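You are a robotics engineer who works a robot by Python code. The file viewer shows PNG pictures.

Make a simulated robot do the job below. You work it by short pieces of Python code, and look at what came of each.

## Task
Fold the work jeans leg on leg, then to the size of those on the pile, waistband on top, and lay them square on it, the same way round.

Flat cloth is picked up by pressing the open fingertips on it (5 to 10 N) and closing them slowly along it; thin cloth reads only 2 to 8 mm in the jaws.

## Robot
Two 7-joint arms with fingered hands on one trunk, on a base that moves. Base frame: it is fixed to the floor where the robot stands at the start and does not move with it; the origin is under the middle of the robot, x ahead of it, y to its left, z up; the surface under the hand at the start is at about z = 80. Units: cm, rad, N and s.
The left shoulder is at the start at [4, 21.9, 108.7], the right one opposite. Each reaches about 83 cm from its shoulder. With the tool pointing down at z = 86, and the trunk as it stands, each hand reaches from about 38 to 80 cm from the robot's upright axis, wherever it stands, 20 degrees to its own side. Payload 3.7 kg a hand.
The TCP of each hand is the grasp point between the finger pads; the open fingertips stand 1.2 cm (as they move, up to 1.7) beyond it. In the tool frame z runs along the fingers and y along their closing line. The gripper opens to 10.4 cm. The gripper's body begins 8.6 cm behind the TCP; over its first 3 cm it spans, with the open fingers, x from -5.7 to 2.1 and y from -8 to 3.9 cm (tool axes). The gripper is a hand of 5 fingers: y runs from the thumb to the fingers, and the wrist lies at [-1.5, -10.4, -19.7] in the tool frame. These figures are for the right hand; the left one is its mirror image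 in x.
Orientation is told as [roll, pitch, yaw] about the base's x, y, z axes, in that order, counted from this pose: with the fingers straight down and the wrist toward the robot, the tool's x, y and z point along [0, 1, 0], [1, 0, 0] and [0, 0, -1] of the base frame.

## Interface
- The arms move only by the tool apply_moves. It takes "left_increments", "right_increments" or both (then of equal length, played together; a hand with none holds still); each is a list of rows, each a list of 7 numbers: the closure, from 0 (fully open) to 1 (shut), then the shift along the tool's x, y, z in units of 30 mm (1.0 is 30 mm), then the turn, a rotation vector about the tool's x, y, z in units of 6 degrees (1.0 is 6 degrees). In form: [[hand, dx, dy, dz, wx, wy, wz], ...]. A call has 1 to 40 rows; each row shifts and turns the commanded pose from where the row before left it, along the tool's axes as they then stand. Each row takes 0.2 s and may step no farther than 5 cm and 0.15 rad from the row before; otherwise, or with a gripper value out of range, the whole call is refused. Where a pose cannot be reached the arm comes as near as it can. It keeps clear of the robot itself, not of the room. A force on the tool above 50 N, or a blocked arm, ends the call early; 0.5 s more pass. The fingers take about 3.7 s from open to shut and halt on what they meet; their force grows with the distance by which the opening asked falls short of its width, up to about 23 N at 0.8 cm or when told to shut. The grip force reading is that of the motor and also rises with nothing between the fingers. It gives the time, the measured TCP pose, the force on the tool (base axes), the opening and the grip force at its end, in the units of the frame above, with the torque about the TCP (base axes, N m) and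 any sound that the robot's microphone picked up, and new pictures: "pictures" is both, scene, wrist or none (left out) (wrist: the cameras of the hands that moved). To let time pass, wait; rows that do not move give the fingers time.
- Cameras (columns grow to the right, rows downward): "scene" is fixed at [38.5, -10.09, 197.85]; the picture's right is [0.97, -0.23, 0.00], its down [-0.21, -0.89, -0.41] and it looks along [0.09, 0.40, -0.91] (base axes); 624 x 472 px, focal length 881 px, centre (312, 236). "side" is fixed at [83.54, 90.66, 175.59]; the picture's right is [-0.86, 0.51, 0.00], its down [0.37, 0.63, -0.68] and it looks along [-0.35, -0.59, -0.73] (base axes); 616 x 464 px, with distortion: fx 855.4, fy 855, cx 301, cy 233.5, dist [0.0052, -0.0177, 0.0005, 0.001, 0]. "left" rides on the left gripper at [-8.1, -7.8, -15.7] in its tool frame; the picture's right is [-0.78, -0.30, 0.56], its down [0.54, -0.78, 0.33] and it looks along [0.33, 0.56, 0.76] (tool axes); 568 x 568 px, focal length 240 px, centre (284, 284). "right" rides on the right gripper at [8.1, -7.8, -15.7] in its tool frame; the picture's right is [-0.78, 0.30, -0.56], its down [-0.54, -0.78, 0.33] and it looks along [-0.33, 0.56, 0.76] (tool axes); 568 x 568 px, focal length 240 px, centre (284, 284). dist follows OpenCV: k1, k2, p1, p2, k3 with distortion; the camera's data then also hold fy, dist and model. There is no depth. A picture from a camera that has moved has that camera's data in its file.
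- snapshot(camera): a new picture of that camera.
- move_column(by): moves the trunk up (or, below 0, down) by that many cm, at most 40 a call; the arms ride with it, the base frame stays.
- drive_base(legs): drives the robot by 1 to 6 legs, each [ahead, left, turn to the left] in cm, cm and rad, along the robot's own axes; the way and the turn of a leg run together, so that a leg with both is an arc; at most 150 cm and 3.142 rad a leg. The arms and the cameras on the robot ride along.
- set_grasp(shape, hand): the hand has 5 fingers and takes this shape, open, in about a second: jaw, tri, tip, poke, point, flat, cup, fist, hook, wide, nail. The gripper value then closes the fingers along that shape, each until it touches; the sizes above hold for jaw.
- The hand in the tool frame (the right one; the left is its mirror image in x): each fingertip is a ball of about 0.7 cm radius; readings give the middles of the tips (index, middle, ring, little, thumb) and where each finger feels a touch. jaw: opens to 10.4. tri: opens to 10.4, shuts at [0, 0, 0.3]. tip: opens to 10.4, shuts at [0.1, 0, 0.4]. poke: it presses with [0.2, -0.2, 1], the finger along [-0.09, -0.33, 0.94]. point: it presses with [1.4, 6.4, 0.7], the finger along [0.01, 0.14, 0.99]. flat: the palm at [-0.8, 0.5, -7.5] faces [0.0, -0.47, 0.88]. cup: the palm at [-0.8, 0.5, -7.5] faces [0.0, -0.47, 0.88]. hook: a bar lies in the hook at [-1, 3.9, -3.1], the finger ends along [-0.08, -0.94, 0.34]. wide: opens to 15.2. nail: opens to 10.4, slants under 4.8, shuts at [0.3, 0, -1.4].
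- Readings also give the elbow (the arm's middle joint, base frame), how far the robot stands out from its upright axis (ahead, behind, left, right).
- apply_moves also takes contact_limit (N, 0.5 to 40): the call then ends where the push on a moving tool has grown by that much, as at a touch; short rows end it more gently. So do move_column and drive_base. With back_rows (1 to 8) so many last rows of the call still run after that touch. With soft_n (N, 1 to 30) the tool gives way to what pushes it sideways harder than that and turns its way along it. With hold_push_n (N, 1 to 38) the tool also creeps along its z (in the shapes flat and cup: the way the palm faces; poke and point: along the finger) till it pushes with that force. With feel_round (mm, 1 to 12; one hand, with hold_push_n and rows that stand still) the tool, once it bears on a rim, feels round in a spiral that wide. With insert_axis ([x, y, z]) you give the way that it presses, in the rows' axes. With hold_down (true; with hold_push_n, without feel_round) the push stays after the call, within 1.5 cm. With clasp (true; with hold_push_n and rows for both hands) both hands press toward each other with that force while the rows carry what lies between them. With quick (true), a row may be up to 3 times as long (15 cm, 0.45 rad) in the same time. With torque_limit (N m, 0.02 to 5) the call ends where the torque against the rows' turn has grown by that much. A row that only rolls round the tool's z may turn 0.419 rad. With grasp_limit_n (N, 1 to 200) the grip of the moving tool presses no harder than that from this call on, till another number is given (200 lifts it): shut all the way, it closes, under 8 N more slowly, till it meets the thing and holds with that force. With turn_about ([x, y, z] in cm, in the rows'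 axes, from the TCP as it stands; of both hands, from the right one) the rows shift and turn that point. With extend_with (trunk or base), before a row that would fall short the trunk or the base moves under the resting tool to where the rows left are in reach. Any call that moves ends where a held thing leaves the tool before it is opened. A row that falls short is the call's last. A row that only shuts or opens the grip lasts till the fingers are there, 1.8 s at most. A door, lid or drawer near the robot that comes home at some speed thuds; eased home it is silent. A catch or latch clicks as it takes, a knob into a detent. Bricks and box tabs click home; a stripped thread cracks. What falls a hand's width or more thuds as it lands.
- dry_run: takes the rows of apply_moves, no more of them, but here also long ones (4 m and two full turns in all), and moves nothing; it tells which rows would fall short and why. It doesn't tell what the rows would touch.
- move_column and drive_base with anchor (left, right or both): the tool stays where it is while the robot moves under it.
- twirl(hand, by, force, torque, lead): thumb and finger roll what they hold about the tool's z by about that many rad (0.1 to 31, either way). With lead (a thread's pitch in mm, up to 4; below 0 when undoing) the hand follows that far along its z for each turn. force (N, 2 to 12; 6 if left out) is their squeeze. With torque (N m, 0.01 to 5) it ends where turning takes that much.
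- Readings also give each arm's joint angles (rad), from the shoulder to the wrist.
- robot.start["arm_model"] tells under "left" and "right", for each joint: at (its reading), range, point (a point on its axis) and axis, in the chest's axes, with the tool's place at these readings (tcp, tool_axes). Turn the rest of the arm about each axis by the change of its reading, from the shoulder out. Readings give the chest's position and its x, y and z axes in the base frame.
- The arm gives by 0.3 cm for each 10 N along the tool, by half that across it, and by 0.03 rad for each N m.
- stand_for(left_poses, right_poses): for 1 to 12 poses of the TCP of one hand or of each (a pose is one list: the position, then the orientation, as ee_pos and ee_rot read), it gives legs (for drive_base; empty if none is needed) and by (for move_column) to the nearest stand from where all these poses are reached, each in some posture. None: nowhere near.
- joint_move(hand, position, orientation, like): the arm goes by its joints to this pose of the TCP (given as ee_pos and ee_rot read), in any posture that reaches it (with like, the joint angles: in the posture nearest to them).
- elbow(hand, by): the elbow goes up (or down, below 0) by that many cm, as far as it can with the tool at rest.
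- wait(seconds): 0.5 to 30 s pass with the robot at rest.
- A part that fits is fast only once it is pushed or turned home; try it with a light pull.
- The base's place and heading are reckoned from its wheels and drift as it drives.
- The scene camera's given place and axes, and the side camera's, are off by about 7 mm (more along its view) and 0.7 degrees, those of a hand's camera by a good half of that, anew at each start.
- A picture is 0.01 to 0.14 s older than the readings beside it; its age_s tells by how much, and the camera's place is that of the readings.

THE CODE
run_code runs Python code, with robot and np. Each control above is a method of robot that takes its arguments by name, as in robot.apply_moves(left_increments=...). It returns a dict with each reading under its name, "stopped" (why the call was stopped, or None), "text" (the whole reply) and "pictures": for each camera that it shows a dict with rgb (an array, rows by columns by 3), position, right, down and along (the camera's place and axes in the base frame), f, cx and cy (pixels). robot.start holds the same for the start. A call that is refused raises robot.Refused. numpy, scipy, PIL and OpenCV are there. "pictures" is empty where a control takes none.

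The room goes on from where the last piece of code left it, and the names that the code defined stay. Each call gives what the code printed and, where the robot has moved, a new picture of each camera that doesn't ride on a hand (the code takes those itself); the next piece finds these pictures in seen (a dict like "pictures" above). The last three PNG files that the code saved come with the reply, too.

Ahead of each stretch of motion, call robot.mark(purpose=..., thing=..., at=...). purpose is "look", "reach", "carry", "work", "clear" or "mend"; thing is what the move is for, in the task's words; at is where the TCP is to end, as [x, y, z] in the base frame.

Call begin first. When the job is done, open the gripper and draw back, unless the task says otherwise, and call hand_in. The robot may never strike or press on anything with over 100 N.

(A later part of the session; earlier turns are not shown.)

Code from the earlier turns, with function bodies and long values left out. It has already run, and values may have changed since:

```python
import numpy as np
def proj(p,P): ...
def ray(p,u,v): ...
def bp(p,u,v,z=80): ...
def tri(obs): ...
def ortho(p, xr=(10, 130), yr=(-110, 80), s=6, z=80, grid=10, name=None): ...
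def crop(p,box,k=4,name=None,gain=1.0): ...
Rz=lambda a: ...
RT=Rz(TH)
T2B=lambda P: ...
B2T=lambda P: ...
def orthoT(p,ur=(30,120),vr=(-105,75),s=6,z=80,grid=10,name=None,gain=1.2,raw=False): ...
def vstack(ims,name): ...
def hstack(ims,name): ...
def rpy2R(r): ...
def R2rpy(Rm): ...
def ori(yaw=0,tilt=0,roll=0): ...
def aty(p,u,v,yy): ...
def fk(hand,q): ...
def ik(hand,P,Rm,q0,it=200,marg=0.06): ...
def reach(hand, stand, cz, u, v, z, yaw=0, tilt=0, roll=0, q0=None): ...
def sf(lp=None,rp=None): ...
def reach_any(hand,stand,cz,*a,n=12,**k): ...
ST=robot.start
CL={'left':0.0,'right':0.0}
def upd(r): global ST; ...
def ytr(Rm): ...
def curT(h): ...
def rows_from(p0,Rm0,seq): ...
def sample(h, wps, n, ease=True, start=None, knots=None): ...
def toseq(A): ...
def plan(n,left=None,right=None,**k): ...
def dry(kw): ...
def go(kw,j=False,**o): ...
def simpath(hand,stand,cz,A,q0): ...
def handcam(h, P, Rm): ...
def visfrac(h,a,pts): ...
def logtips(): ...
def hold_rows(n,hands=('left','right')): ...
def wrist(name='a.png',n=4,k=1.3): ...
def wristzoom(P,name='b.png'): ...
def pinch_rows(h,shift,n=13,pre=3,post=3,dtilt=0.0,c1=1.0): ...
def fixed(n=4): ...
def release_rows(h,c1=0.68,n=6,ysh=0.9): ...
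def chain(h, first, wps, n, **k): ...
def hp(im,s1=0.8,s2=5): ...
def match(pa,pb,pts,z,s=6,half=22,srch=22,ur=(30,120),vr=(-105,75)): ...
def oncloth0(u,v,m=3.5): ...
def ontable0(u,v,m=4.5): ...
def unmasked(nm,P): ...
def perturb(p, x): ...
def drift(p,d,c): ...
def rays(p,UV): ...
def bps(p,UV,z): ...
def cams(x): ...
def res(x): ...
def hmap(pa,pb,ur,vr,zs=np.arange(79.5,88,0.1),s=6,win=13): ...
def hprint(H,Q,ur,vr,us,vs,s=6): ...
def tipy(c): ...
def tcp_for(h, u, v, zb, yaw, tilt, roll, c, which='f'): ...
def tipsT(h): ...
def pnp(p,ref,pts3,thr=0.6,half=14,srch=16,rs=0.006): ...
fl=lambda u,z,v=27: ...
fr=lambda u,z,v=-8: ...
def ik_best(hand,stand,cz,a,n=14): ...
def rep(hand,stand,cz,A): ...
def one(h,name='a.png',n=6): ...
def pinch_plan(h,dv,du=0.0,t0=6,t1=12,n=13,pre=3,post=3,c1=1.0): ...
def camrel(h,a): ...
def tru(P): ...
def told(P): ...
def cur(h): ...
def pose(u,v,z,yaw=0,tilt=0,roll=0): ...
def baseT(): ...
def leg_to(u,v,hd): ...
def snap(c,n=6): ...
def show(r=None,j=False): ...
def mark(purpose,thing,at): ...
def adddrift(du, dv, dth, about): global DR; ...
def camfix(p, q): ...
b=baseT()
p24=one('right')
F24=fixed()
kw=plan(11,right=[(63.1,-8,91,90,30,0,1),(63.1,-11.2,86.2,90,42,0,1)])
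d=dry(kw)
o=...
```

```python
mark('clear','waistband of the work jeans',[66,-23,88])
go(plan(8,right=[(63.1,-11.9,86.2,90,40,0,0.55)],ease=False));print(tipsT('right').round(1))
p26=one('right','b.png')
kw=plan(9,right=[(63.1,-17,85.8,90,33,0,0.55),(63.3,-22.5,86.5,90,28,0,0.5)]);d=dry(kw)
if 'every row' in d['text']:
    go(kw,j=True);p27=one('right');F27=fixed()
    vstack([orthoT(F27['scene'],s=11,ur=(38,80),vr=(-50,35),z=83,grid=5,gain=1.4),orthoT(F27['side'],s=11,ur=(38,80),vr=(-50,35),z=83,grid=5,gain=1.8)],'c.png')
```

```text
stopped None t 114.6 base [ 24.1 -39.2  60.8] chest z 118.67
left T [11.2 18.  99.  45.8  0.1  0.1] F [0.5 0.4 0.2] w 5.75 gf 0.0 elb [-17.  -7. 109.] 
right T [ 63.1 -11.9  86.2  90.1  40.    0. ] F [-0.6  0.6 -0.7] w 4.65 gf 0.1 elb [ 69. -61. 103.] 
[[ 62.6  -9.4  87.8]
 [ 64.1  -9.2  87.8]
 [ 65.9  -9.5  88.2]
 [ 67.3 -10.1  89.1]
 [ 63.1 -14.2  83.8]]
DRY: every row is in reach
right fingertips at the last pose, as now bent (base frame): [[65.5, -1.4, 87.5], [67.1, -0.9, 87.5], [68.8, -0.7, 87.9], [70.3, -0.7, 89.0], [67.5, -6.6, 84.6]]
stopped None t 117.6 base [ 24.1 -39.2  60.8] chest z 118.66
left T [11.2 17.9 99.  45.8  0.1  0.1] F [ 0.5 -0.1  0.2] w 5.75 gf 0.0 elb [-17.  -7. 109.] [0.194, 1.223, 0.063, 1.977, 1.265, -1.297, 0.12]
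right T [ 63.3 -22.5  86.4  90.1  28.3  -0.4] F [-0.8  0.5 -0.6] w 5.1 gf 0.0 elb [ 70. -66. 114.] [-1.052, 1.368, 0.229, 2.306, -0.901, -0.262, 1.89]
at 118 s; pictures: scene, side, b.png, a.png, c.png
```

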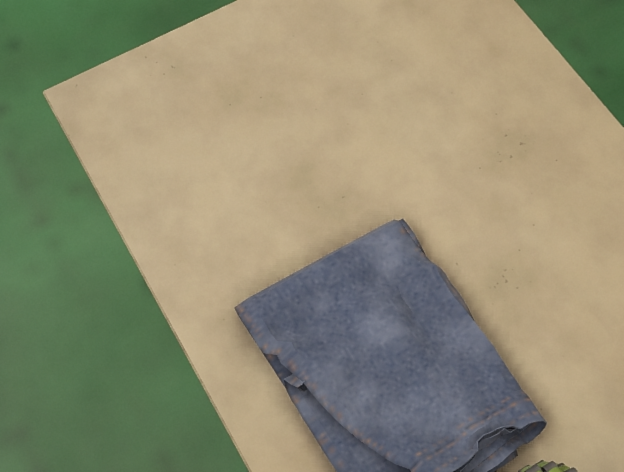

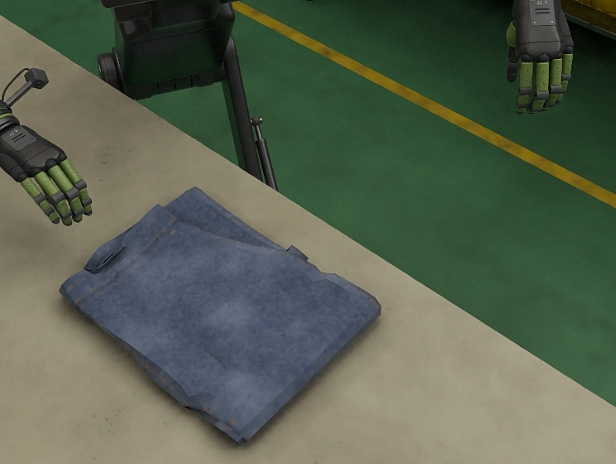

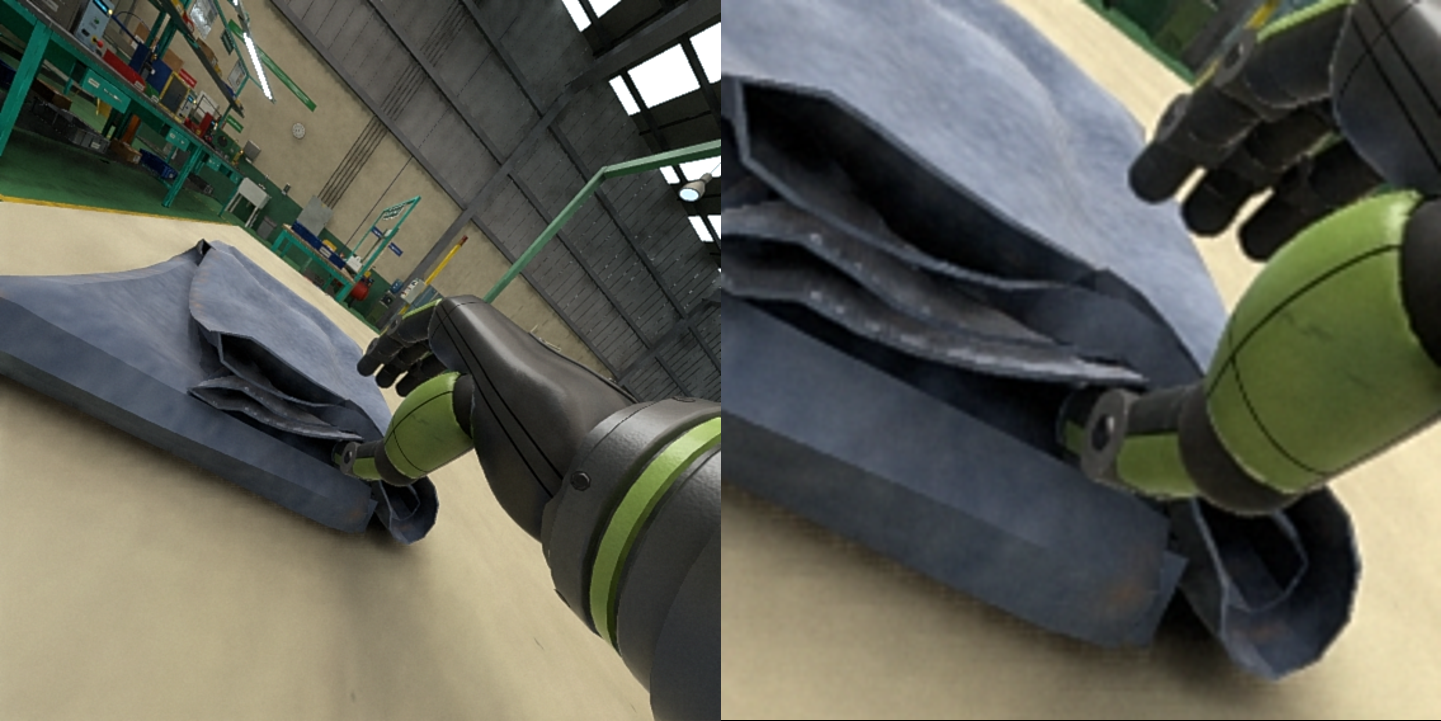

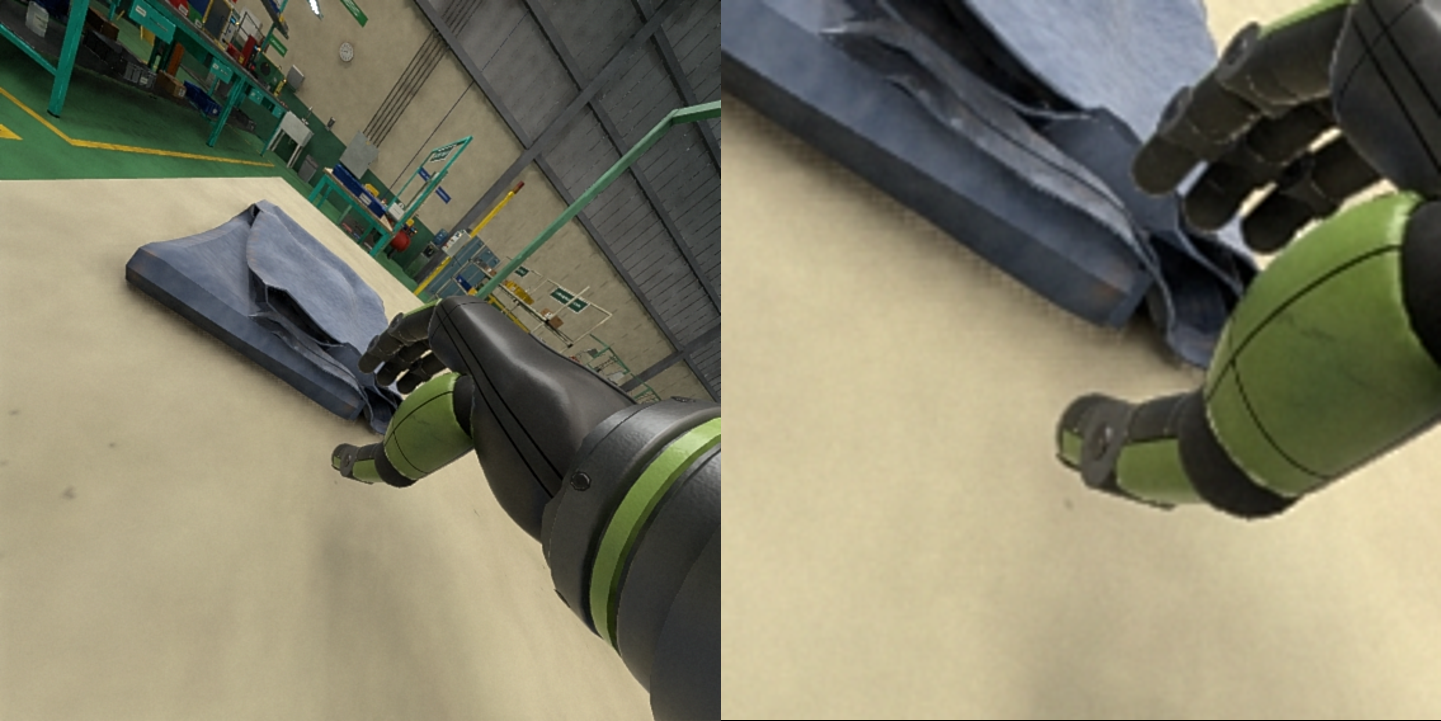

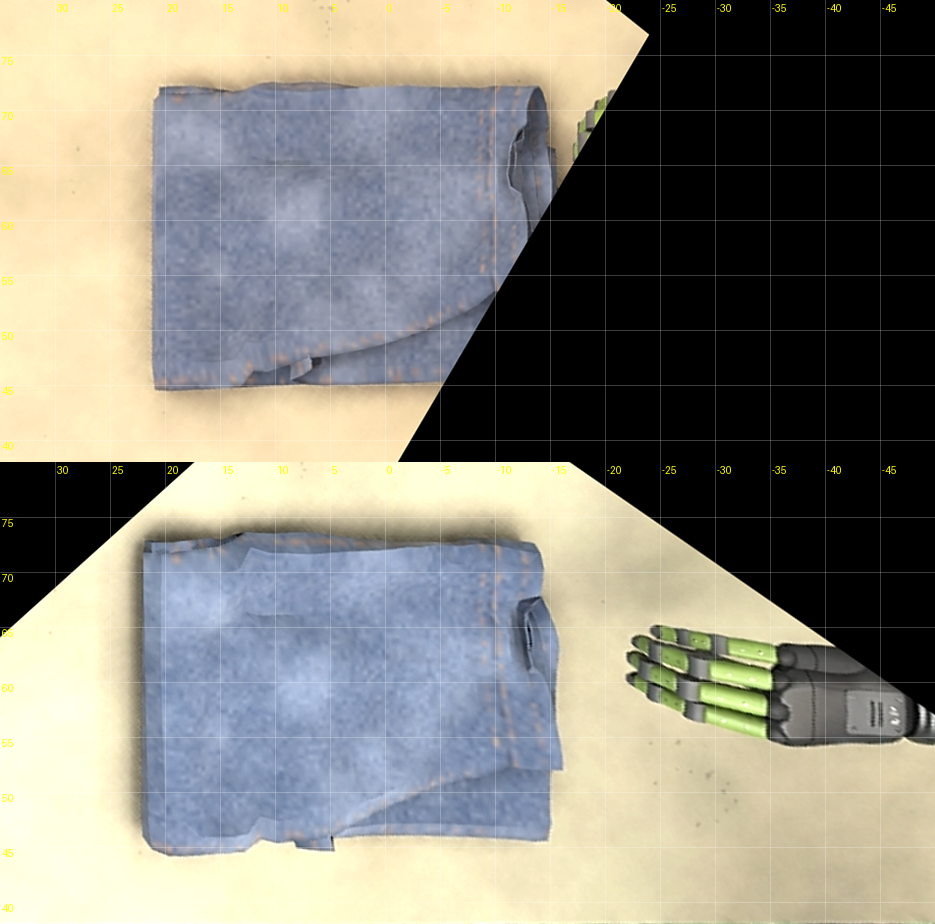

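```python
F27=fixed(12);p27=snap('right',12)
hstack([crop(F27['scene'],(220,200,560,472),2.2,gain=1.5),crop(F27['side'],(40,170,400,460),2.05,gain=1.9)],'a.png')
crop(p27,(85,140,325,360),4,'b.png',gain=2.0)
ur,vr=(38,80),(-22,28)
H,Q=hmap(F27['scene'],F27['side'],ur,vr,win=15)
hprint(H,Q,ur,vr,np.arange(73,44,-2),np.arange(20,-16,-3))
```

```text
u\v    20    17    14    11     8     5     2    -1    -4    -7   -10   -13
  73.0  81.1  80.8  81.0  80.6  80.6  80.9  87.9  81.8  81.4  81.2  81.0  82.5
  71.0  80.8     .     .     .  82.9  83.0  83.0     .     .     .     .  82.9
  69.0  80.3  83.5  83.3  82.5  82.4  82.5  82.5  82.4  82.6  82.8  83.4     .
  67.0     .  83.6  83.6  82.3  82.1  82.2  82.2  82.3  82.6  82.8  83.3  83.8
  65.0     .  83.5  82.6  82.2  82.1  86.0  82.7  82.8  83.0  83.2  83.7  79.5
  63.0     .  83.7  83.1  83.5  83.7  83.8  83.5  83.2  83.3  83.3  84.0  79.5
  61.0     .  83.9  83.3  83.9  84.1  83.9  83.6  83.3  83.3  83.2  83.6  85.5
  59.0     .  83.7  83.3  83.9  84.1  83.7  83.4  83.3  83.3  83.0  83.8     .
  57.0     .  83.6  83.1  83.6  84.0  83.6  83.5  83.3  83.2  83.3     .     .
  55.0  86.5  83.6  83.1  83.7  84.2  83.8  83.5  83.4  83.3  83.5     .     .
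  53.0     .  83.6  83.1  84.0  84.5  84.0  83.6  83.6  83.3  83.6     .     .
  51.0     .  83.6  83.3  84.0  84.8  84.5  83.8  83.4  83.1     .     .     .
  49.0  81.2  84.0  83.5  84.6  85.1  84.2  83.7  83.1  83.0     .  81.2     .
  47.0  81.0  84.2  84.4     .     .  80.5  83.8     .     .     .     .     .
  45.0  83.2  83.4  83.2     .  83.2     .  80.9  81.7     .     .     .     .
at 118 s; pictures: a.png, b.png
```

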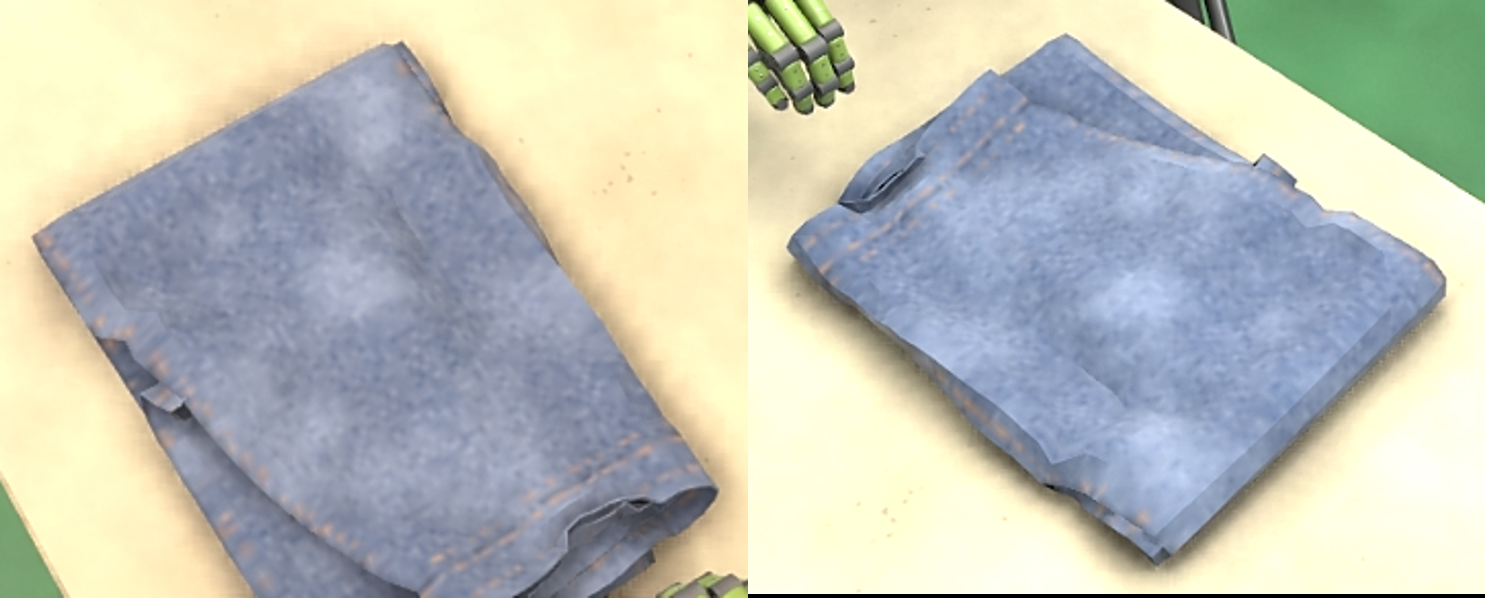

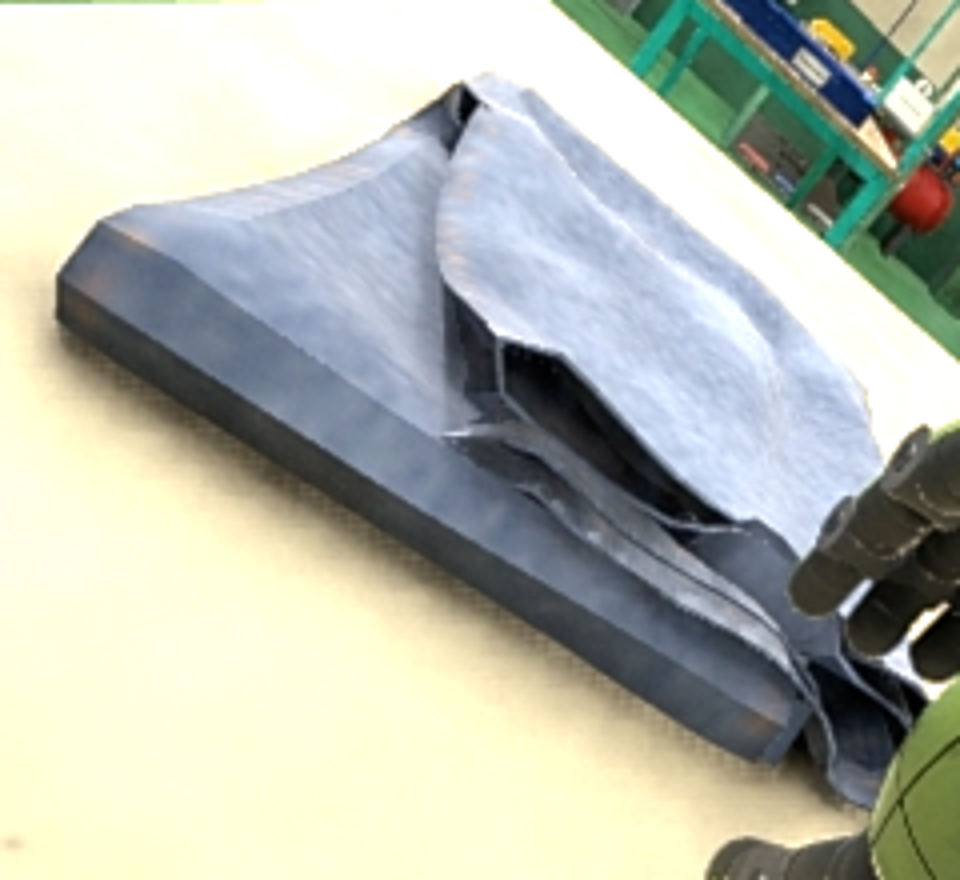

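```python
show(j=True)
PH=24
uL,uR=55.5,65.2
def two(cu,cv,z,yaw,tilt,c,sep=uR-uL):
    d=np.array([-np.sin(np.radians(yaw)),np.cos(np.radians(yaw))])*sep/2
    return (cu+d[0],cv+d[1],z,yaw,tilt,-PH,c),(cu-d[0],cv-d[1],z,yaw,tilt,PH,c)
cu=(uL+uR)/2
seqp=[two(cu,-14,86,90,15,.3),two(cu,-13,82.3,90,15,.3),two(cu,-10,82.2,90,35,1),two(cu,-2,105,90,30,1),two(cu,3,122,90,25,1)]
for st in ((24,-52,60.8),(24,-57,60.8),(24,-62,60.8),(26,-56,50),(28,-54,45)):
    print(st,'L',rep('left',st,118.7,[s[0] for s in seqp]),'R',rep('right',st,118.7,[s[1] for s in seqp]))
seqq=[two(75,-63,123,0,20,1),two(91,-63,119,0,30,1),two(76,-63,106,0,30,1),two(63,-63,88.5,0,35,1),two(55,-63,89,0,30,1)]
for st in ((10,-63,0),(13,-63,0),(16,-63,0),(19,-63,0)):
    print(st,'L',rep('left',st,118.7,[s[0] for s in seqq]),'R',rep('right',st,118.7,[s[1] for s in seqq]))
q=np.array(ST['right_joint angles']);a=curT('right')
for v in np.linspace(-39.2,-57,7):
    q,e,el=reach('right',(24.1,v,60.8),118.7,*a,q0=q);print(round(v),q.round(2),round(e,2),el.round(0))
```

```text
stopped None t 117.6 base [ 24.1 -39.2  60.8] chest z 118.66
left T [11.2 17.9 99.  45.8  0.1  0.1] F [ 0.5 -0.1  0.2] w 5.75 gf 0.0 elb [-17.  -7. 109.] [0.194, 1.223, 0.063, 1.977, 1.265, -1.297, 0.12]
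right T [ 63.3 -22.5  86.4  90.1  28.3  -0.4] F [-0.8  0.5 -0.6] w 5.1 gf 0.0 elb [ 70. -66. 114.] [-1.052, 1.368, 0.229, 2.306, -0.901, -0.262, 1.89]
(24, -52, 60.8) L ['0.37', '0.44', '0.37', '0.38', '0.36'] R ['0.96', '1.08', '0.95', '0.97', '0.78']
(24, -57, 60.8) L ['0.46', '0.40', '0.34', '0.48', '0.53'] R ['1.12', '1.04', '0.84', '0.90', '0.44']
(24, -62, 60.8) L ['0.51', '0.44', '0.44', '0.51', '0.54'] R ['0.85', '0.87', '0.75', '0.64', 'X']
(26, -56, 50) L ['0.41', '0.50', 'X', '0.39', '0.32'] R ['0.86', '0.68', '0.65', '0.59', 'X']
(28, -54, 45) L ['0.28', '0.35', '0.44', '0.43', '0.18'] R ['0.71', '0.64', '0.59', '0.56', 'X']
(10, -63, 0) L ['0.69', '0.36', '0.83', '0.60', '0.32'] R ['0.61', '0.34', '0.69', '0.60', '0.33']
(13, -63, 0) L ['0.58', '0.57', '0.76', 'X', '0.24'] R ['0.66', '0.55', '0.76', '0.50', '0.24']
(16, -63, 0) L ['0.66', '0.58', '0.63', '0.41', '0.17'] R ['0.47', '0.58', '0.63', 'X', '0.17']
(19, -63, 0) L ['0.43', '0.66', '0.51', '0.33', '0.10'] R ['0.62', '0.70', '0.51', '0.33', '0.11']
-39 [-1.06  1.37  0.22  2.31 -0.9  -0.27  1.88] 0.01 [ 70. -65. 114.]
-42 [-0.5   1.43 -0.3   2.29 -0.72 -0.33  1.76] 0.02 [ 72. -65. 113.]
-45 [-0.11  1.35 -0.6   2.25 -0.4  -0.34  1.45] 0.01 [ 72. -67. 110.]
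-48 [ 0.14  1.28 -0.78  2.2  -0.19 -0.37  1.24] 0.01 [ 73. -68. 108.]
-51 [ 0.32  1.2  -0.9   2.14 -0.04 -0.4   1.11] 0.0 [ 73. -68. 107.]
-54 [ 0.45  1.12 -0.98  2.08  0.06 -0.43  1.02] 0.0 [ 73. -68. 105.]
-57 [ 0.55  1.04 -1.04  2.01  0.13 -0.45  0.96] 0.0 [ 73. -69. 104.]
at 118 s; pictures: none, as the robot has not moved
```

```python
mark('reach','folded work jeans, at the waistband end',[uR,-13,82.3])
upd(robot.drive_base(legs=[leg_to(24.1,-56,60.8)],anchor='right'));show(j=True)
gl,gr=two(cu,-13.3,85.6,90,15,0.3)
wl=[(35,-8,98,65,8,-12,0.35),(52,-15,91,86,14,-PH,0.3),gl];wr=[(65.5,-19,88.5,90,20,18,0.35),gr]
kw=plan(24,left=wl,right=wr);d=dry(kw)
bt=baseT()
for h,w in (('left',wl),('right',wr)):
    o=simpath(h,bt,118.7,sample(h,w,24),ST[h+'_joint angles']);print(h,o[-1],max(x[0] for x in o),min(x[2][2] for x in o))
```

```text
stopped None t 122.6 base [ 23.8 -56.8  60.7] chest z 118.67
left T [11.5  0.9 99.  45.7  0.1  0.1] F [ 0.6 -0.3  0.1] w 5.75 gf 0.1 elb [-17. -24. 109.] [0.194, 1.223, 0.063, 1.977, 1.265, -1.297, 0.12]
right T [ 63.5 -22.8  86.4  90.1  28.3  -0.1] F [-0.3  0.3 -0.6] w 5.1 gf 0.1 elb [ 73. -69. 105.] [0.525, 1.068, -1.014, 2.014, 0.148, -0.422, 0.946]
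DRY: every row is in reach
left fingertips at the last pose, as now bent (base frame): [[56.7, 6.5, 86.4], [55.1, 6.3, 85.7], [53.5, 6.0, 85.4], [51.6, 5.6, 85.9], [57.9, -0.4, 84.3]]
right fingertips at the last pose, as now bent (base frame): [[64.8, 8.2, 86.4], [66.3, 8.8, 85.7], [67.8, 9.4, 85.4], [69.6, 9.8, 86.0], [67.0, 2.1, 84.5]]
left (np.float64(0.00928276344889999), array([ 0.58673736, -0.00870537, -1.02501007,  1.56450942, -0.39606638, -1.45004063,  1.62048213]), array([ 17.53564103, -27.61575896,  92.98716896])) 0.00928276344889999 92.93936260840358
right (np.float64(0.00983947284800538), array([ 1.68350626,  0.59296526, -2.50563   ,  1.32771959,  0.8882531 ,  0.37158739,  1.31955288]), array([ 72.8367489 , -48.89683391, 120.13580435])) 0.01847055142372672 104.73454846060173
at 123 s; pictures: scene, side
```

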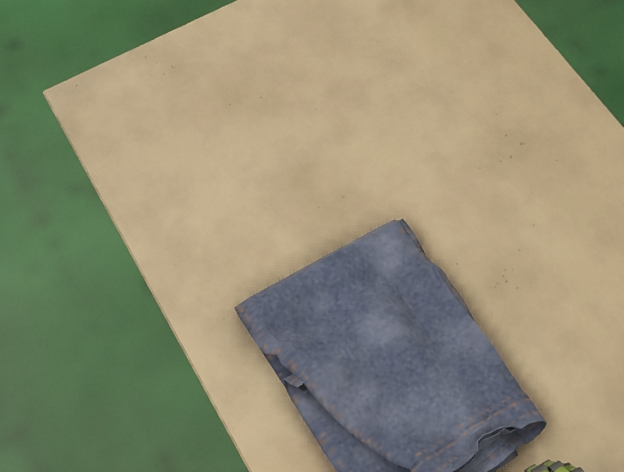

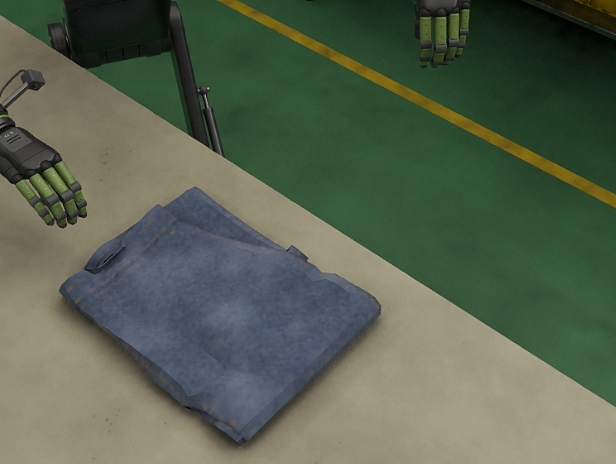

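```python
gl,gr=two(cu,-13.3,86.8,90,15,0.3)
wl=[(35,-8,98,65,8,-12,0.35),(52,-15,91.5,86,14,-PH,0.3),gl];wr=[(65.3,-18.5,89,90,20,16,0.35),gr]
full=[two(cu,-13,82.3,90,15,.3),two(cu,-10,82.2,90,35,1),two(cu,-2,105,90,30,1),two(cu,2,122,90,25,1)]
AL=np.r_[sample('left',wl,10),np.array([f[0] for f in full])];AR=np.r_[sample('right',wr,10),np.array([f[1] for f in full])]
dry({'left_increments':rows_from(*cur('left'),toseq(AL)),'right_increments':rows_from(*cur('right'),toseq(AR))})
kw=plan(24,left=wl,right=wr);d=dry(kw)
if 'every row' in d['text']:
    go(kw,j=True);print(tipsT('left').round(1),tipsT('right').round(1),sep='\n')
    P28=wrist(n=6)
    hstack([orthoT(P28['left'],s=16,ur=(38,78),vr=(-25,15),z=81.7,grid=5,gain=1.6),orthoT(P28['right'],s=16,ur=(38,78),vr=(-25,15),z=81.7,grid=5,gain=1.6)],'b.png')
```

```text
DRY: every row is in reach
left fingertips at the last pose, as now bent (base frame): [[52.8, 21.0, 123.4], [51.2, 20.9, 122.8], [49.6, 20.7, 122.5], [47.7, 20.2, 123.1], [53.9, 14.5, 120.2]]
right fingertips at the last pose, as now bent (base frame): [[60.9, 22.8, 123.3], [62.4, 23.5, 122.7], [63.9, 24.2, 122.5], [65.7, 24.5, 123.0], [63.0, 17.2, 120.4]]
DRY: every row is in reach
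left fingertips at the last pose, as now bent (base frame): [[56.7, 6.5, 87.6], [55.2, 6.3, 86.9], [53.6, 6.0, 86.6], [51.6, 5.6, 87.1], [57.9, -0.4, 85.5]]
right fingertips at the last pose, as now bent (base frame): [[64.8, 8.2, 87.6], [66.3, 8.8, 86.9], [67.8, 9.4, 86.6], [69.6, 9.8, 87.2], [67.0, 2.1, 85.7]]
stopped None t 128.3 base [ 23.8 -56.8  60.7] chest z 118.62
left T [ 55.5 -13.2  86.8  89.8  15.1 -24. ] F [-0.2 -0.3 -0.2] w 7.21 gf 0.1 elb [ 18. -27.  93.] [0.593, -0.005, -1.018, 1.611, -0.391, -1.487, 1.593]
right T [ 65.2 -13.3  86.8  90.1  14.7  24.1] F [-0.2  0.4 -0.3] w 7.46 gf 0.0 elb [ 75. -56. 110.] [1.168, 0.82, -1.511, 1.382, 2.049, -0.422, -0.36]
[[ 56.3  -9.   87.9]
 [ 54.8  -8.9  87.2]
 [ 53.1  -8.7  86.8]
 [ 51.1  -8.6  87.5]
 [ 55.6 -17.4  85.4]]
[[ 64.4  -9.2  87.8]
 [ 66.   -9.   87.1]
 [ 67.6  -8.9  86.8]
 [ 69.5  -9.   87.4]
 [ 65.  -17.5  85.3]]
at 128 s; pictures: scene, side, a.png, b.png
```

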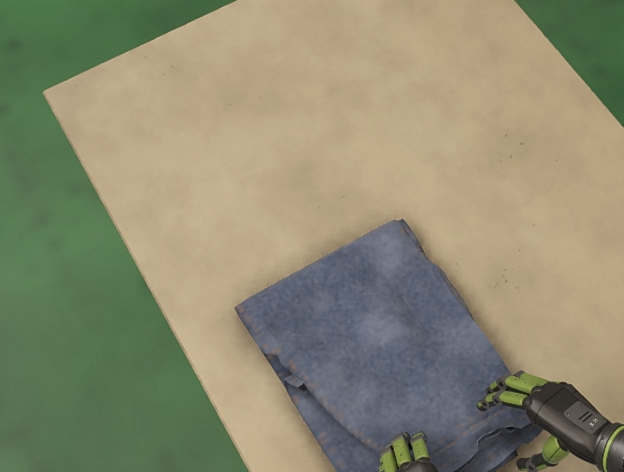

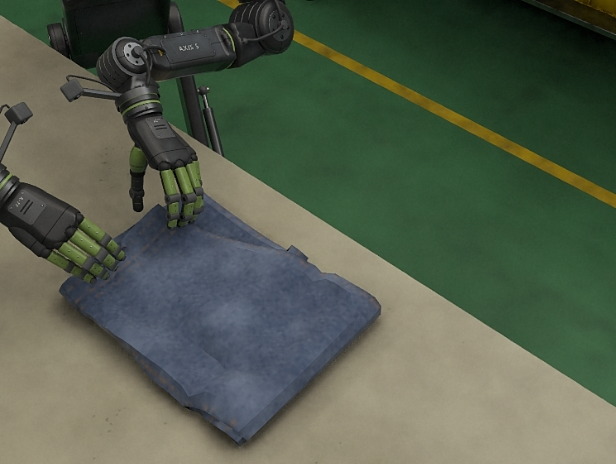

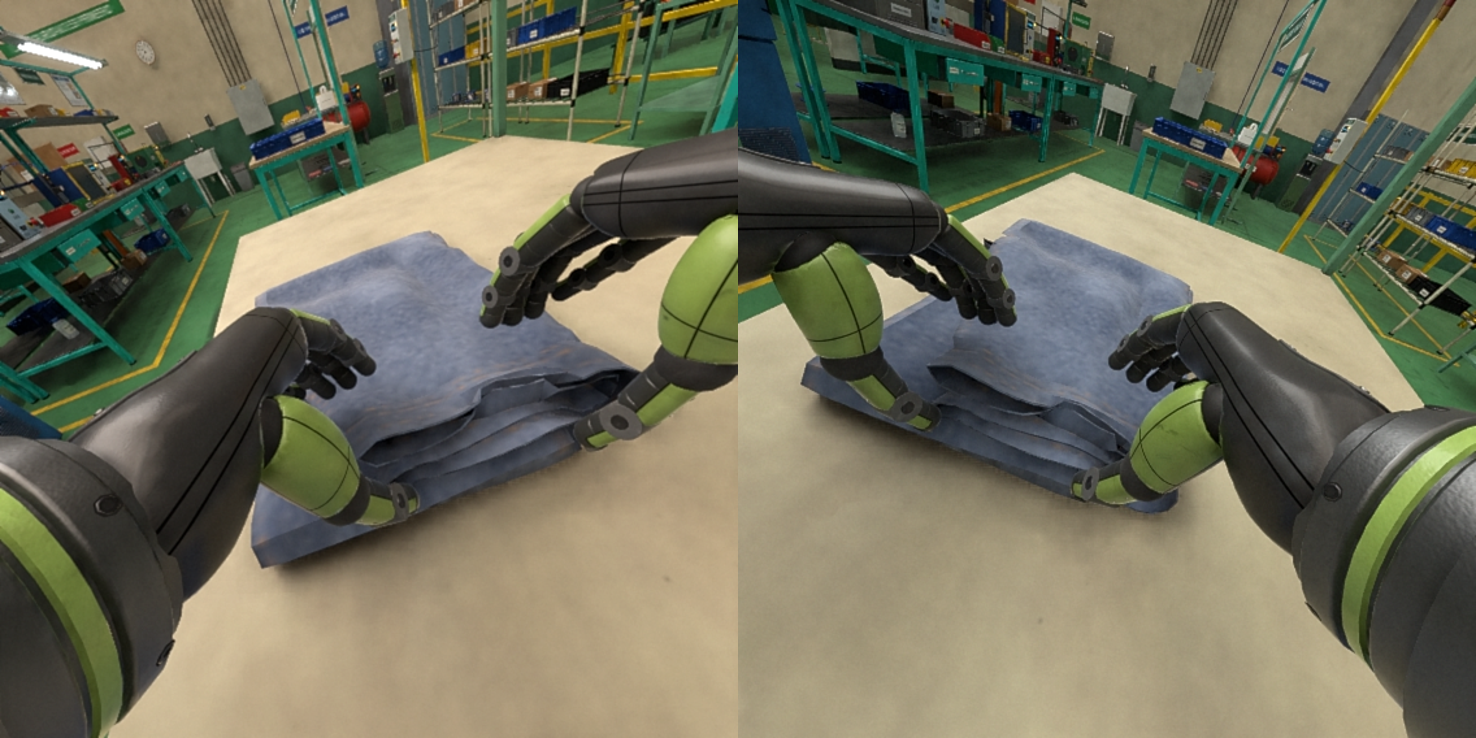

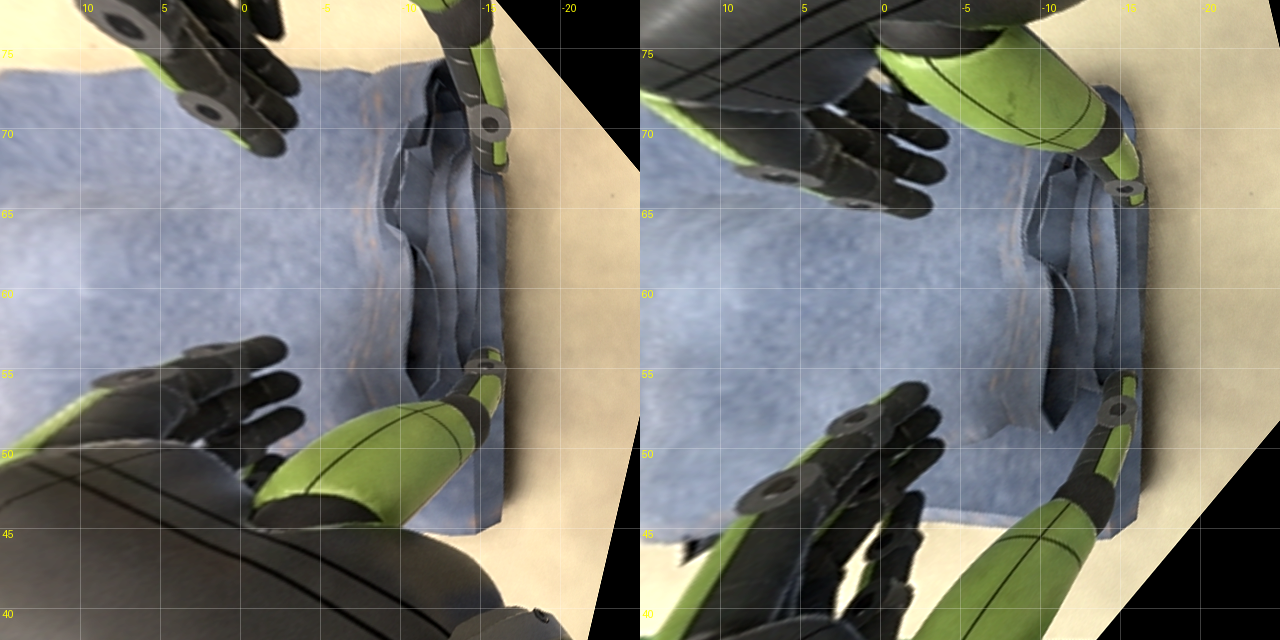

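```python
gl,gr=two(cu,-13.1,83.1,90,15,0.22,sep=9.9)
go(plan(7,left=[gl],right=[gr]),contact_limit=6)
go(hold_rows(7),hold_push_n=7);print(tipsT('left').round(1),tipsT('right').round(1),sep='\n')
P29=wrist(n=6)
```

```text
stopped None t 130.7 base [ 23.8 -56.8  60.7] chest z 118.75
left T [ 55.4 -13.1  83.1  90.2  14.9 -24. ] F [-0.9 -0.1  3.4] w 8.08 gf 0.0 elb [ 17. -28.  92.] 
right T [ 65.3 -13.1  83.2  90.2  15.1  23.9] F [-0.1  0.4 -0.6] w 8.32 gf 0.0 elb [ 73. -56. 107.] 
  > left_touch: [-, -, -, -, [0.54, -5.26, 0.96]]
stopped None t 132.4 base [ 23.8 -56.8  60.7] chest z 118.74
left T [ 55.5 -13.1  83.1  90.2  14.7 -24.1] F [-3.1 -0.3  8.3] w 8.12 gf 0.0 elb [ 17. -28.  92.] 
right T [ 65.  -12.9  82.5  90.1  14.7  23.8] F [ 0.5 -1.   5.8] w 7.76 gf 0.0 elb [ 73. -55. 107.] 
  > left_touch: [-, -, -, -, [0.58, -5.23, 0.93]]
  > right_touch: [-, -, -, -, [-0.53, -5.26, 0.96]]
[[ 56.3  -8.5  84.2]
 [ 54.6  -8.2  83.5]
 [ 52.9  -8.2  83.2]
 [ 50.9  -8.4  83.9]
 [ 55.7 -17.6  81.6]]
[[ 64.2  -8.3  83.5]
 [ 65.8  -8.1  82.8]
 [ 67.5  -7.9  82.6]
 [ 69.4  -8.1  83.4]
 [ 64.9 -17.4  81.1]]
at 133 s; pictures: scene, side, a.png
```

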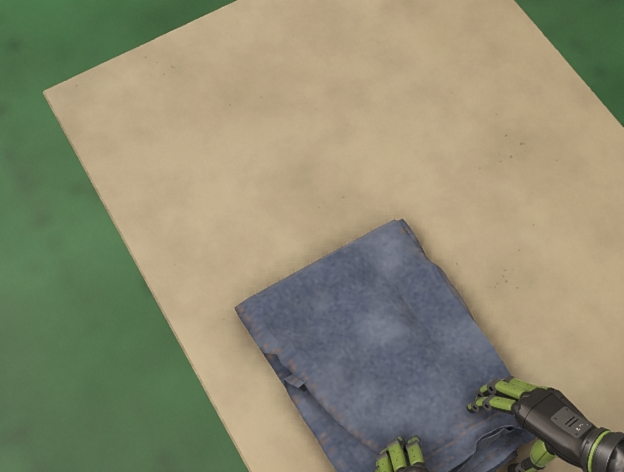

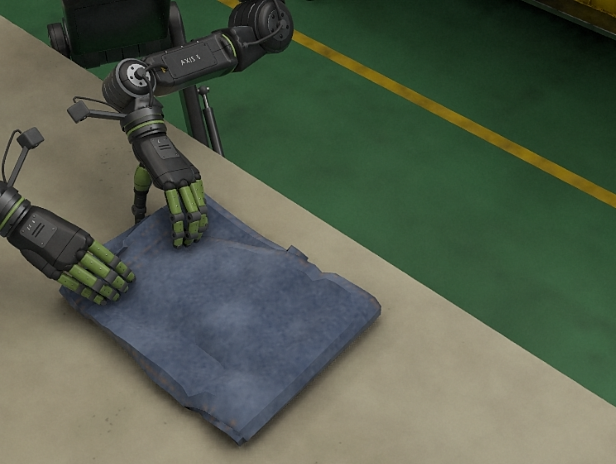

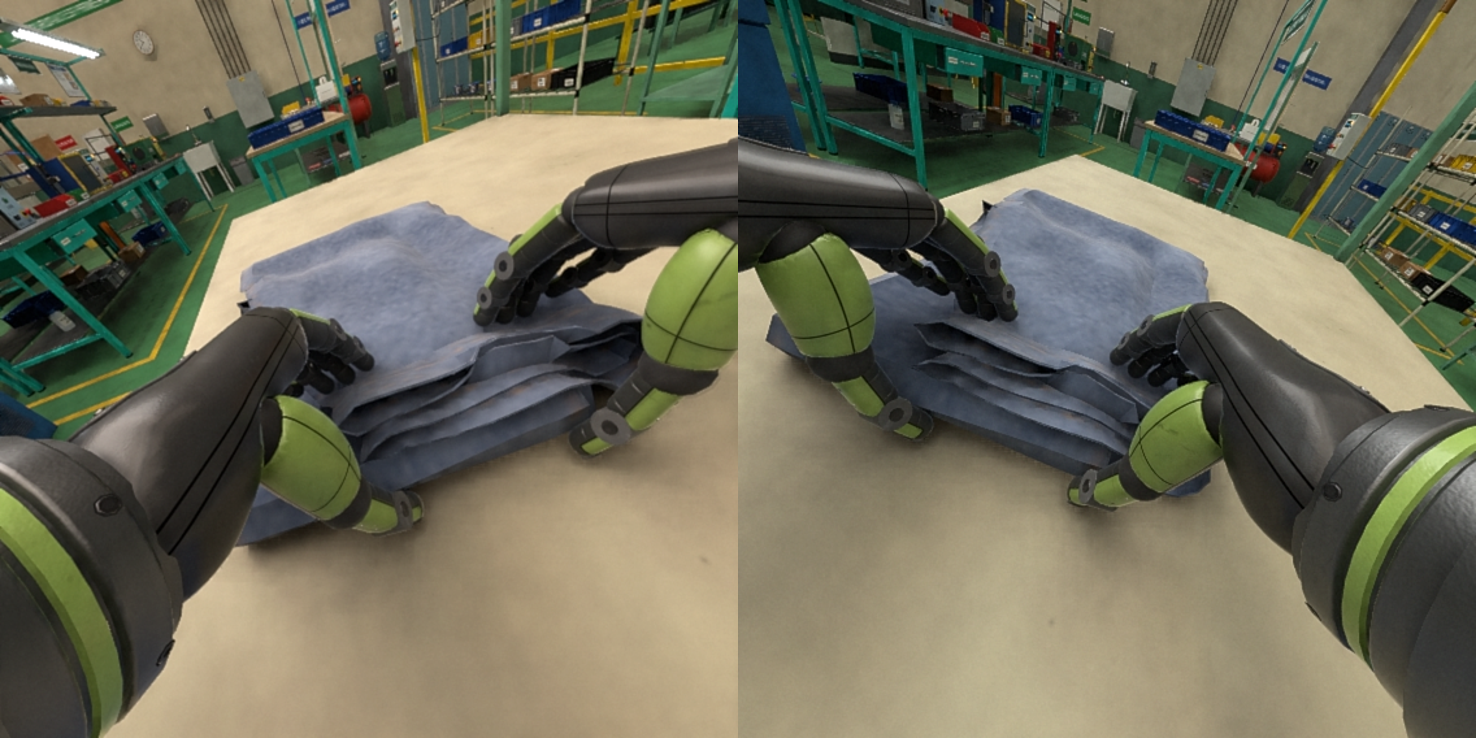

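```python
def scoop(h,c1,n,Fpt,dz,tmax=35,du=0,lift=0.0):
    s=curT(h);c0=CL[h];A=[]
    def pts(c): 
        hw=(10.4*(1-c)+1.45)/2
        return np.array([0,hw,0.4]),np.array([0,-hw,0.27]),2*hw
    f0,t0,sep0=pts(c0);R_=RT.T@ori(*s[3:6]);F0=s[:3]+R_@f0
    H0=sep0*np.sin(np.radians(s[4]))
    for i in range(n):
        k=(i+1)/n;c=c0+(c1-c0)*k;ce=min(c,0.85);f,t,sep=pts(ce)
        tl=min(tmax,np.degrees(np.arcsin(min(1,H0/sep))));tl=max(tl,s[4])
        R_=RT.T@ori(s[3],tl,s[5]);P=F0+np.array([du*k,0,lift*k])-R_@f
        A.append(np.r_[P,s[3],tl,s[5],c])
    return np.array(A)
mark('work','grip the folded work jeans at the waistband end',[64.7,-9.5,82.3])
AL=scoop('left',0.56,9,None,0,lift=0.1);AR=scoop('right',0.56,9,None,0,du=-0.4,lift=0.05)
print(AL[-1].round(1),AR[-1].round(1))
kw=plan(0,left=AL,right=AR);d=dry(kw)
if 'every row' in d['text']:
    go(kw,grasp_limit_n=22);print(tipsT('left').round(1),tipsT('right').round(1),sep='\n')
    P30=wrist(n=6)
```

```text
[ 55.5 -11.3  83.2  90.2  23.8 -24.1   0.6] [ 64.6 -11.   82.5  90.1  23.7  23.8   0.6]
DRY: every row is in reach
left fingertips at the last pose, as now bent (base frame): [[56.1, 9.2, 84.6], [54.4, 9.1, 84.0], [52.7, 8.9, 83.6], [50.9, 8.0, 84.4], [57.7, 0.7, 80.7]]
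right fingertips at the last pose, as now bent (base frame): [[63.1, 11.3, 84.0], [64.6, 12.0, 83.4], [66.1, 12.7, 83.1], [68.1, 12.9, 83.8], [65.8, 3.2, 80.0]]
stopped None t 135.6 base [ 23.8 -56.8  60.7] chest z 118.72
left T [ 55.5 -11.2  82.9  90.3  23.8 -24.1] F [ 0.7 -0.1  2.4] w 3.46 gf 4.3 elb [ 17. -28.  93.] 
right T [ 64.4 -11.   82.2  89.5  24.3  24.2] F [-0.7  1.3  0.1] w 3.58 gf 3.2 elb [ 71. -56. 103.] 
[[ 56.2  -9.   83.7]
 [ 54.6  -8.5  83.3]
 [ 53.1  -8.4  82.8]
 [ 51.1  -8.6  83.4]
 [ 55.7 -12.5  82.4]]
[[ 63.7  -8.8  83.1]
 [ 65.3  -8.3  82.6]
 [ 67.   -8.1  82.1]
 [ 68.7  -8.2  82.7]
 [ 64.3 -12.1  81.7]]
at 136 s; pictures: scene, side, a.png
```

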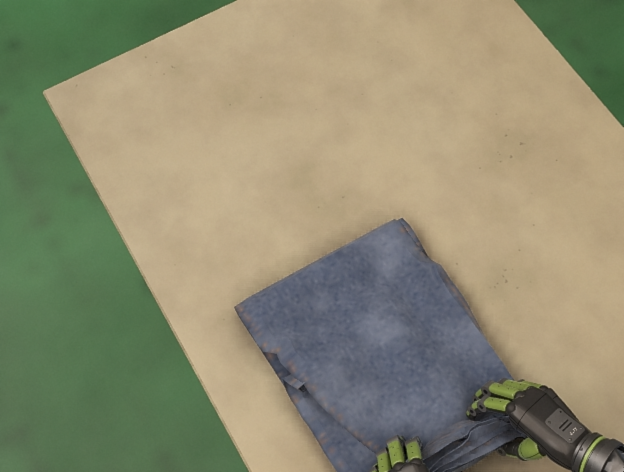

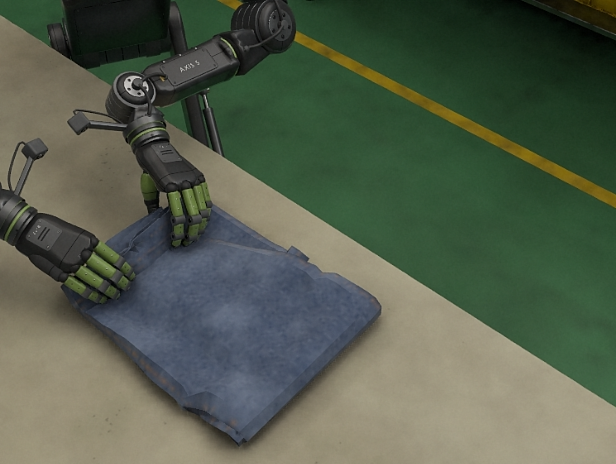

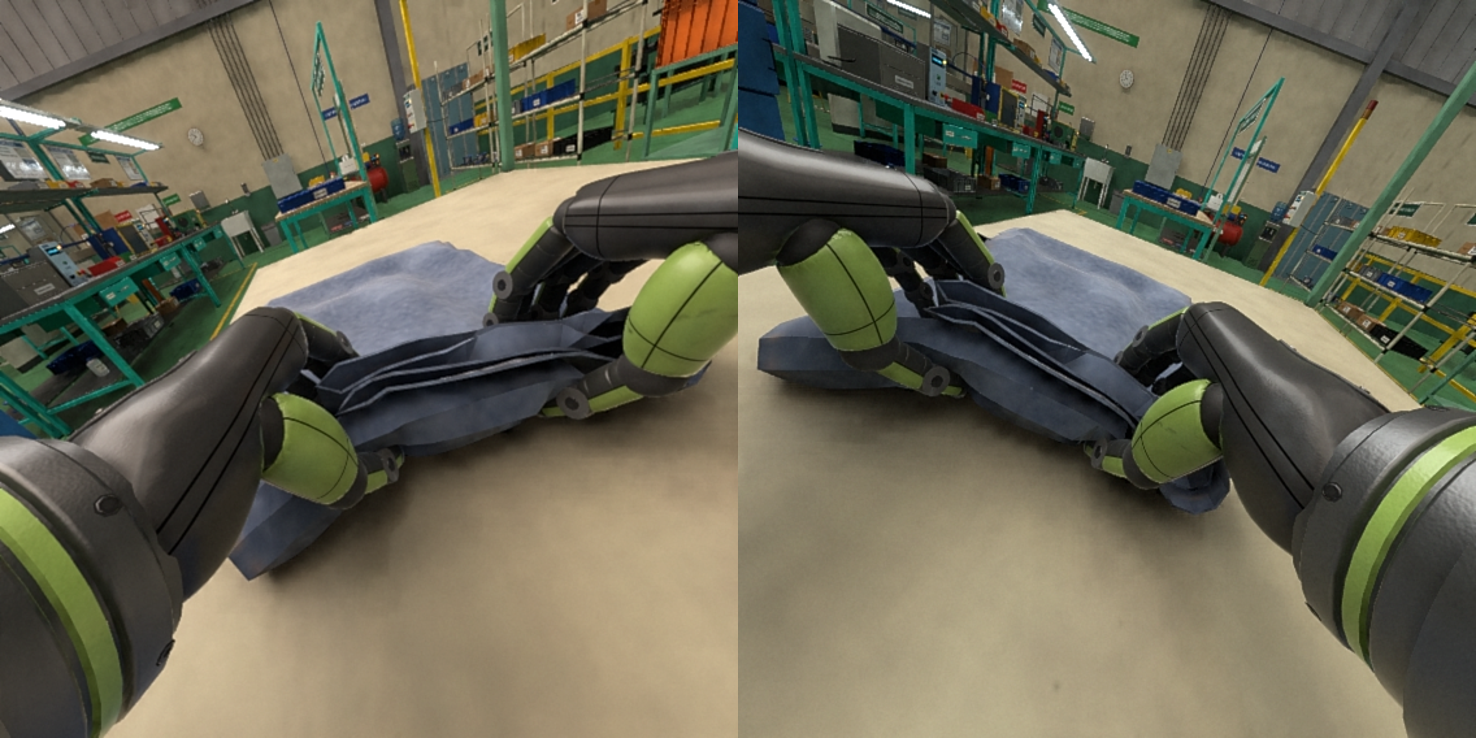

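```python
show(j=True);print(CL)
def finish(h,n=8,dv=0.7,dz=0.15,tl=30):
    s=np.r_[curT(h),CL[h]];A=[]
    for i in range(n):
        k=min(1,(i+1)/(n-3));a=s.copy();a[1]+=dv*k;a[2]+=dz*k;a[4]+=(tl-s[4])*k;a[6]=s[6]+(1-s[6])*min(1,(i+1)/(n-1));A.append(a)
    return np.array(A)
go(plan(0,left=finish('left'),right=finish('right')),grasp_limit_n=22);print(tipsT('left').round(1),tipsT('right').round(1),sep='\n')
P31=wrist(n=6);wristzoom(P31)
```

```text
stopped None t 135.6 base [ 23.8 -56.8  60.7] chest z 118.72
left T [ 55.5 -11.2  82.9  90.3  23.8 -24.1] F [ 0.7 -0.1  2.4] w 3.46 gf 4.3 elb [ 17. -28.  93.] [0.565, 0.016, -1.101, 1.461, -0.572, -1.346, 1.733]
right T [ 64.4 -11.   82.2  89.5  24.3  24.2] F [-0.7  1.3  0.1] w 3.58 gf 3.2 elb [ 71. -56. 103.] [0.857, 0.691, -1.183, 1.222, 2.19, -0.393, -0.805]
{'left': 0.56, 'right': 0.56}
stopped None t 138.6 base [ 23.8 -56.8  60.7] chest z 118.73
left T [ 55.6 -10.6  83.2  90.3  30.6 -24. ] F [-0.3  0.4  3.2] w 1.76 gf 21.9 elb [ 17. -28.  93.] 
right T [ 64.5 -10.4  82.3  89.7  30.1  24.1] F [-1.   0.3  1.1] w 1.82 gf 17.4 elb [ 70. -56. 100.] 
[[ 56.2  -8.9  84. ]
 [ 54.8  -8.7  83.4]
 [ 53.   -8.7  82.9]
 [ 51.2  -9.1  83.4]
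 [ 55.7 -11.3  82.8]]
[[ 63.8  -8.8  83.1]
 [ 65.3  -8.5  82.5]
 [ 67.1  -8.7  82. ]
 [ 68.8  -8.9  82.5]
 [ 64.2 -11.3  81.8]]
at 140 s; pictures: scene, side, a.png, b.png
```

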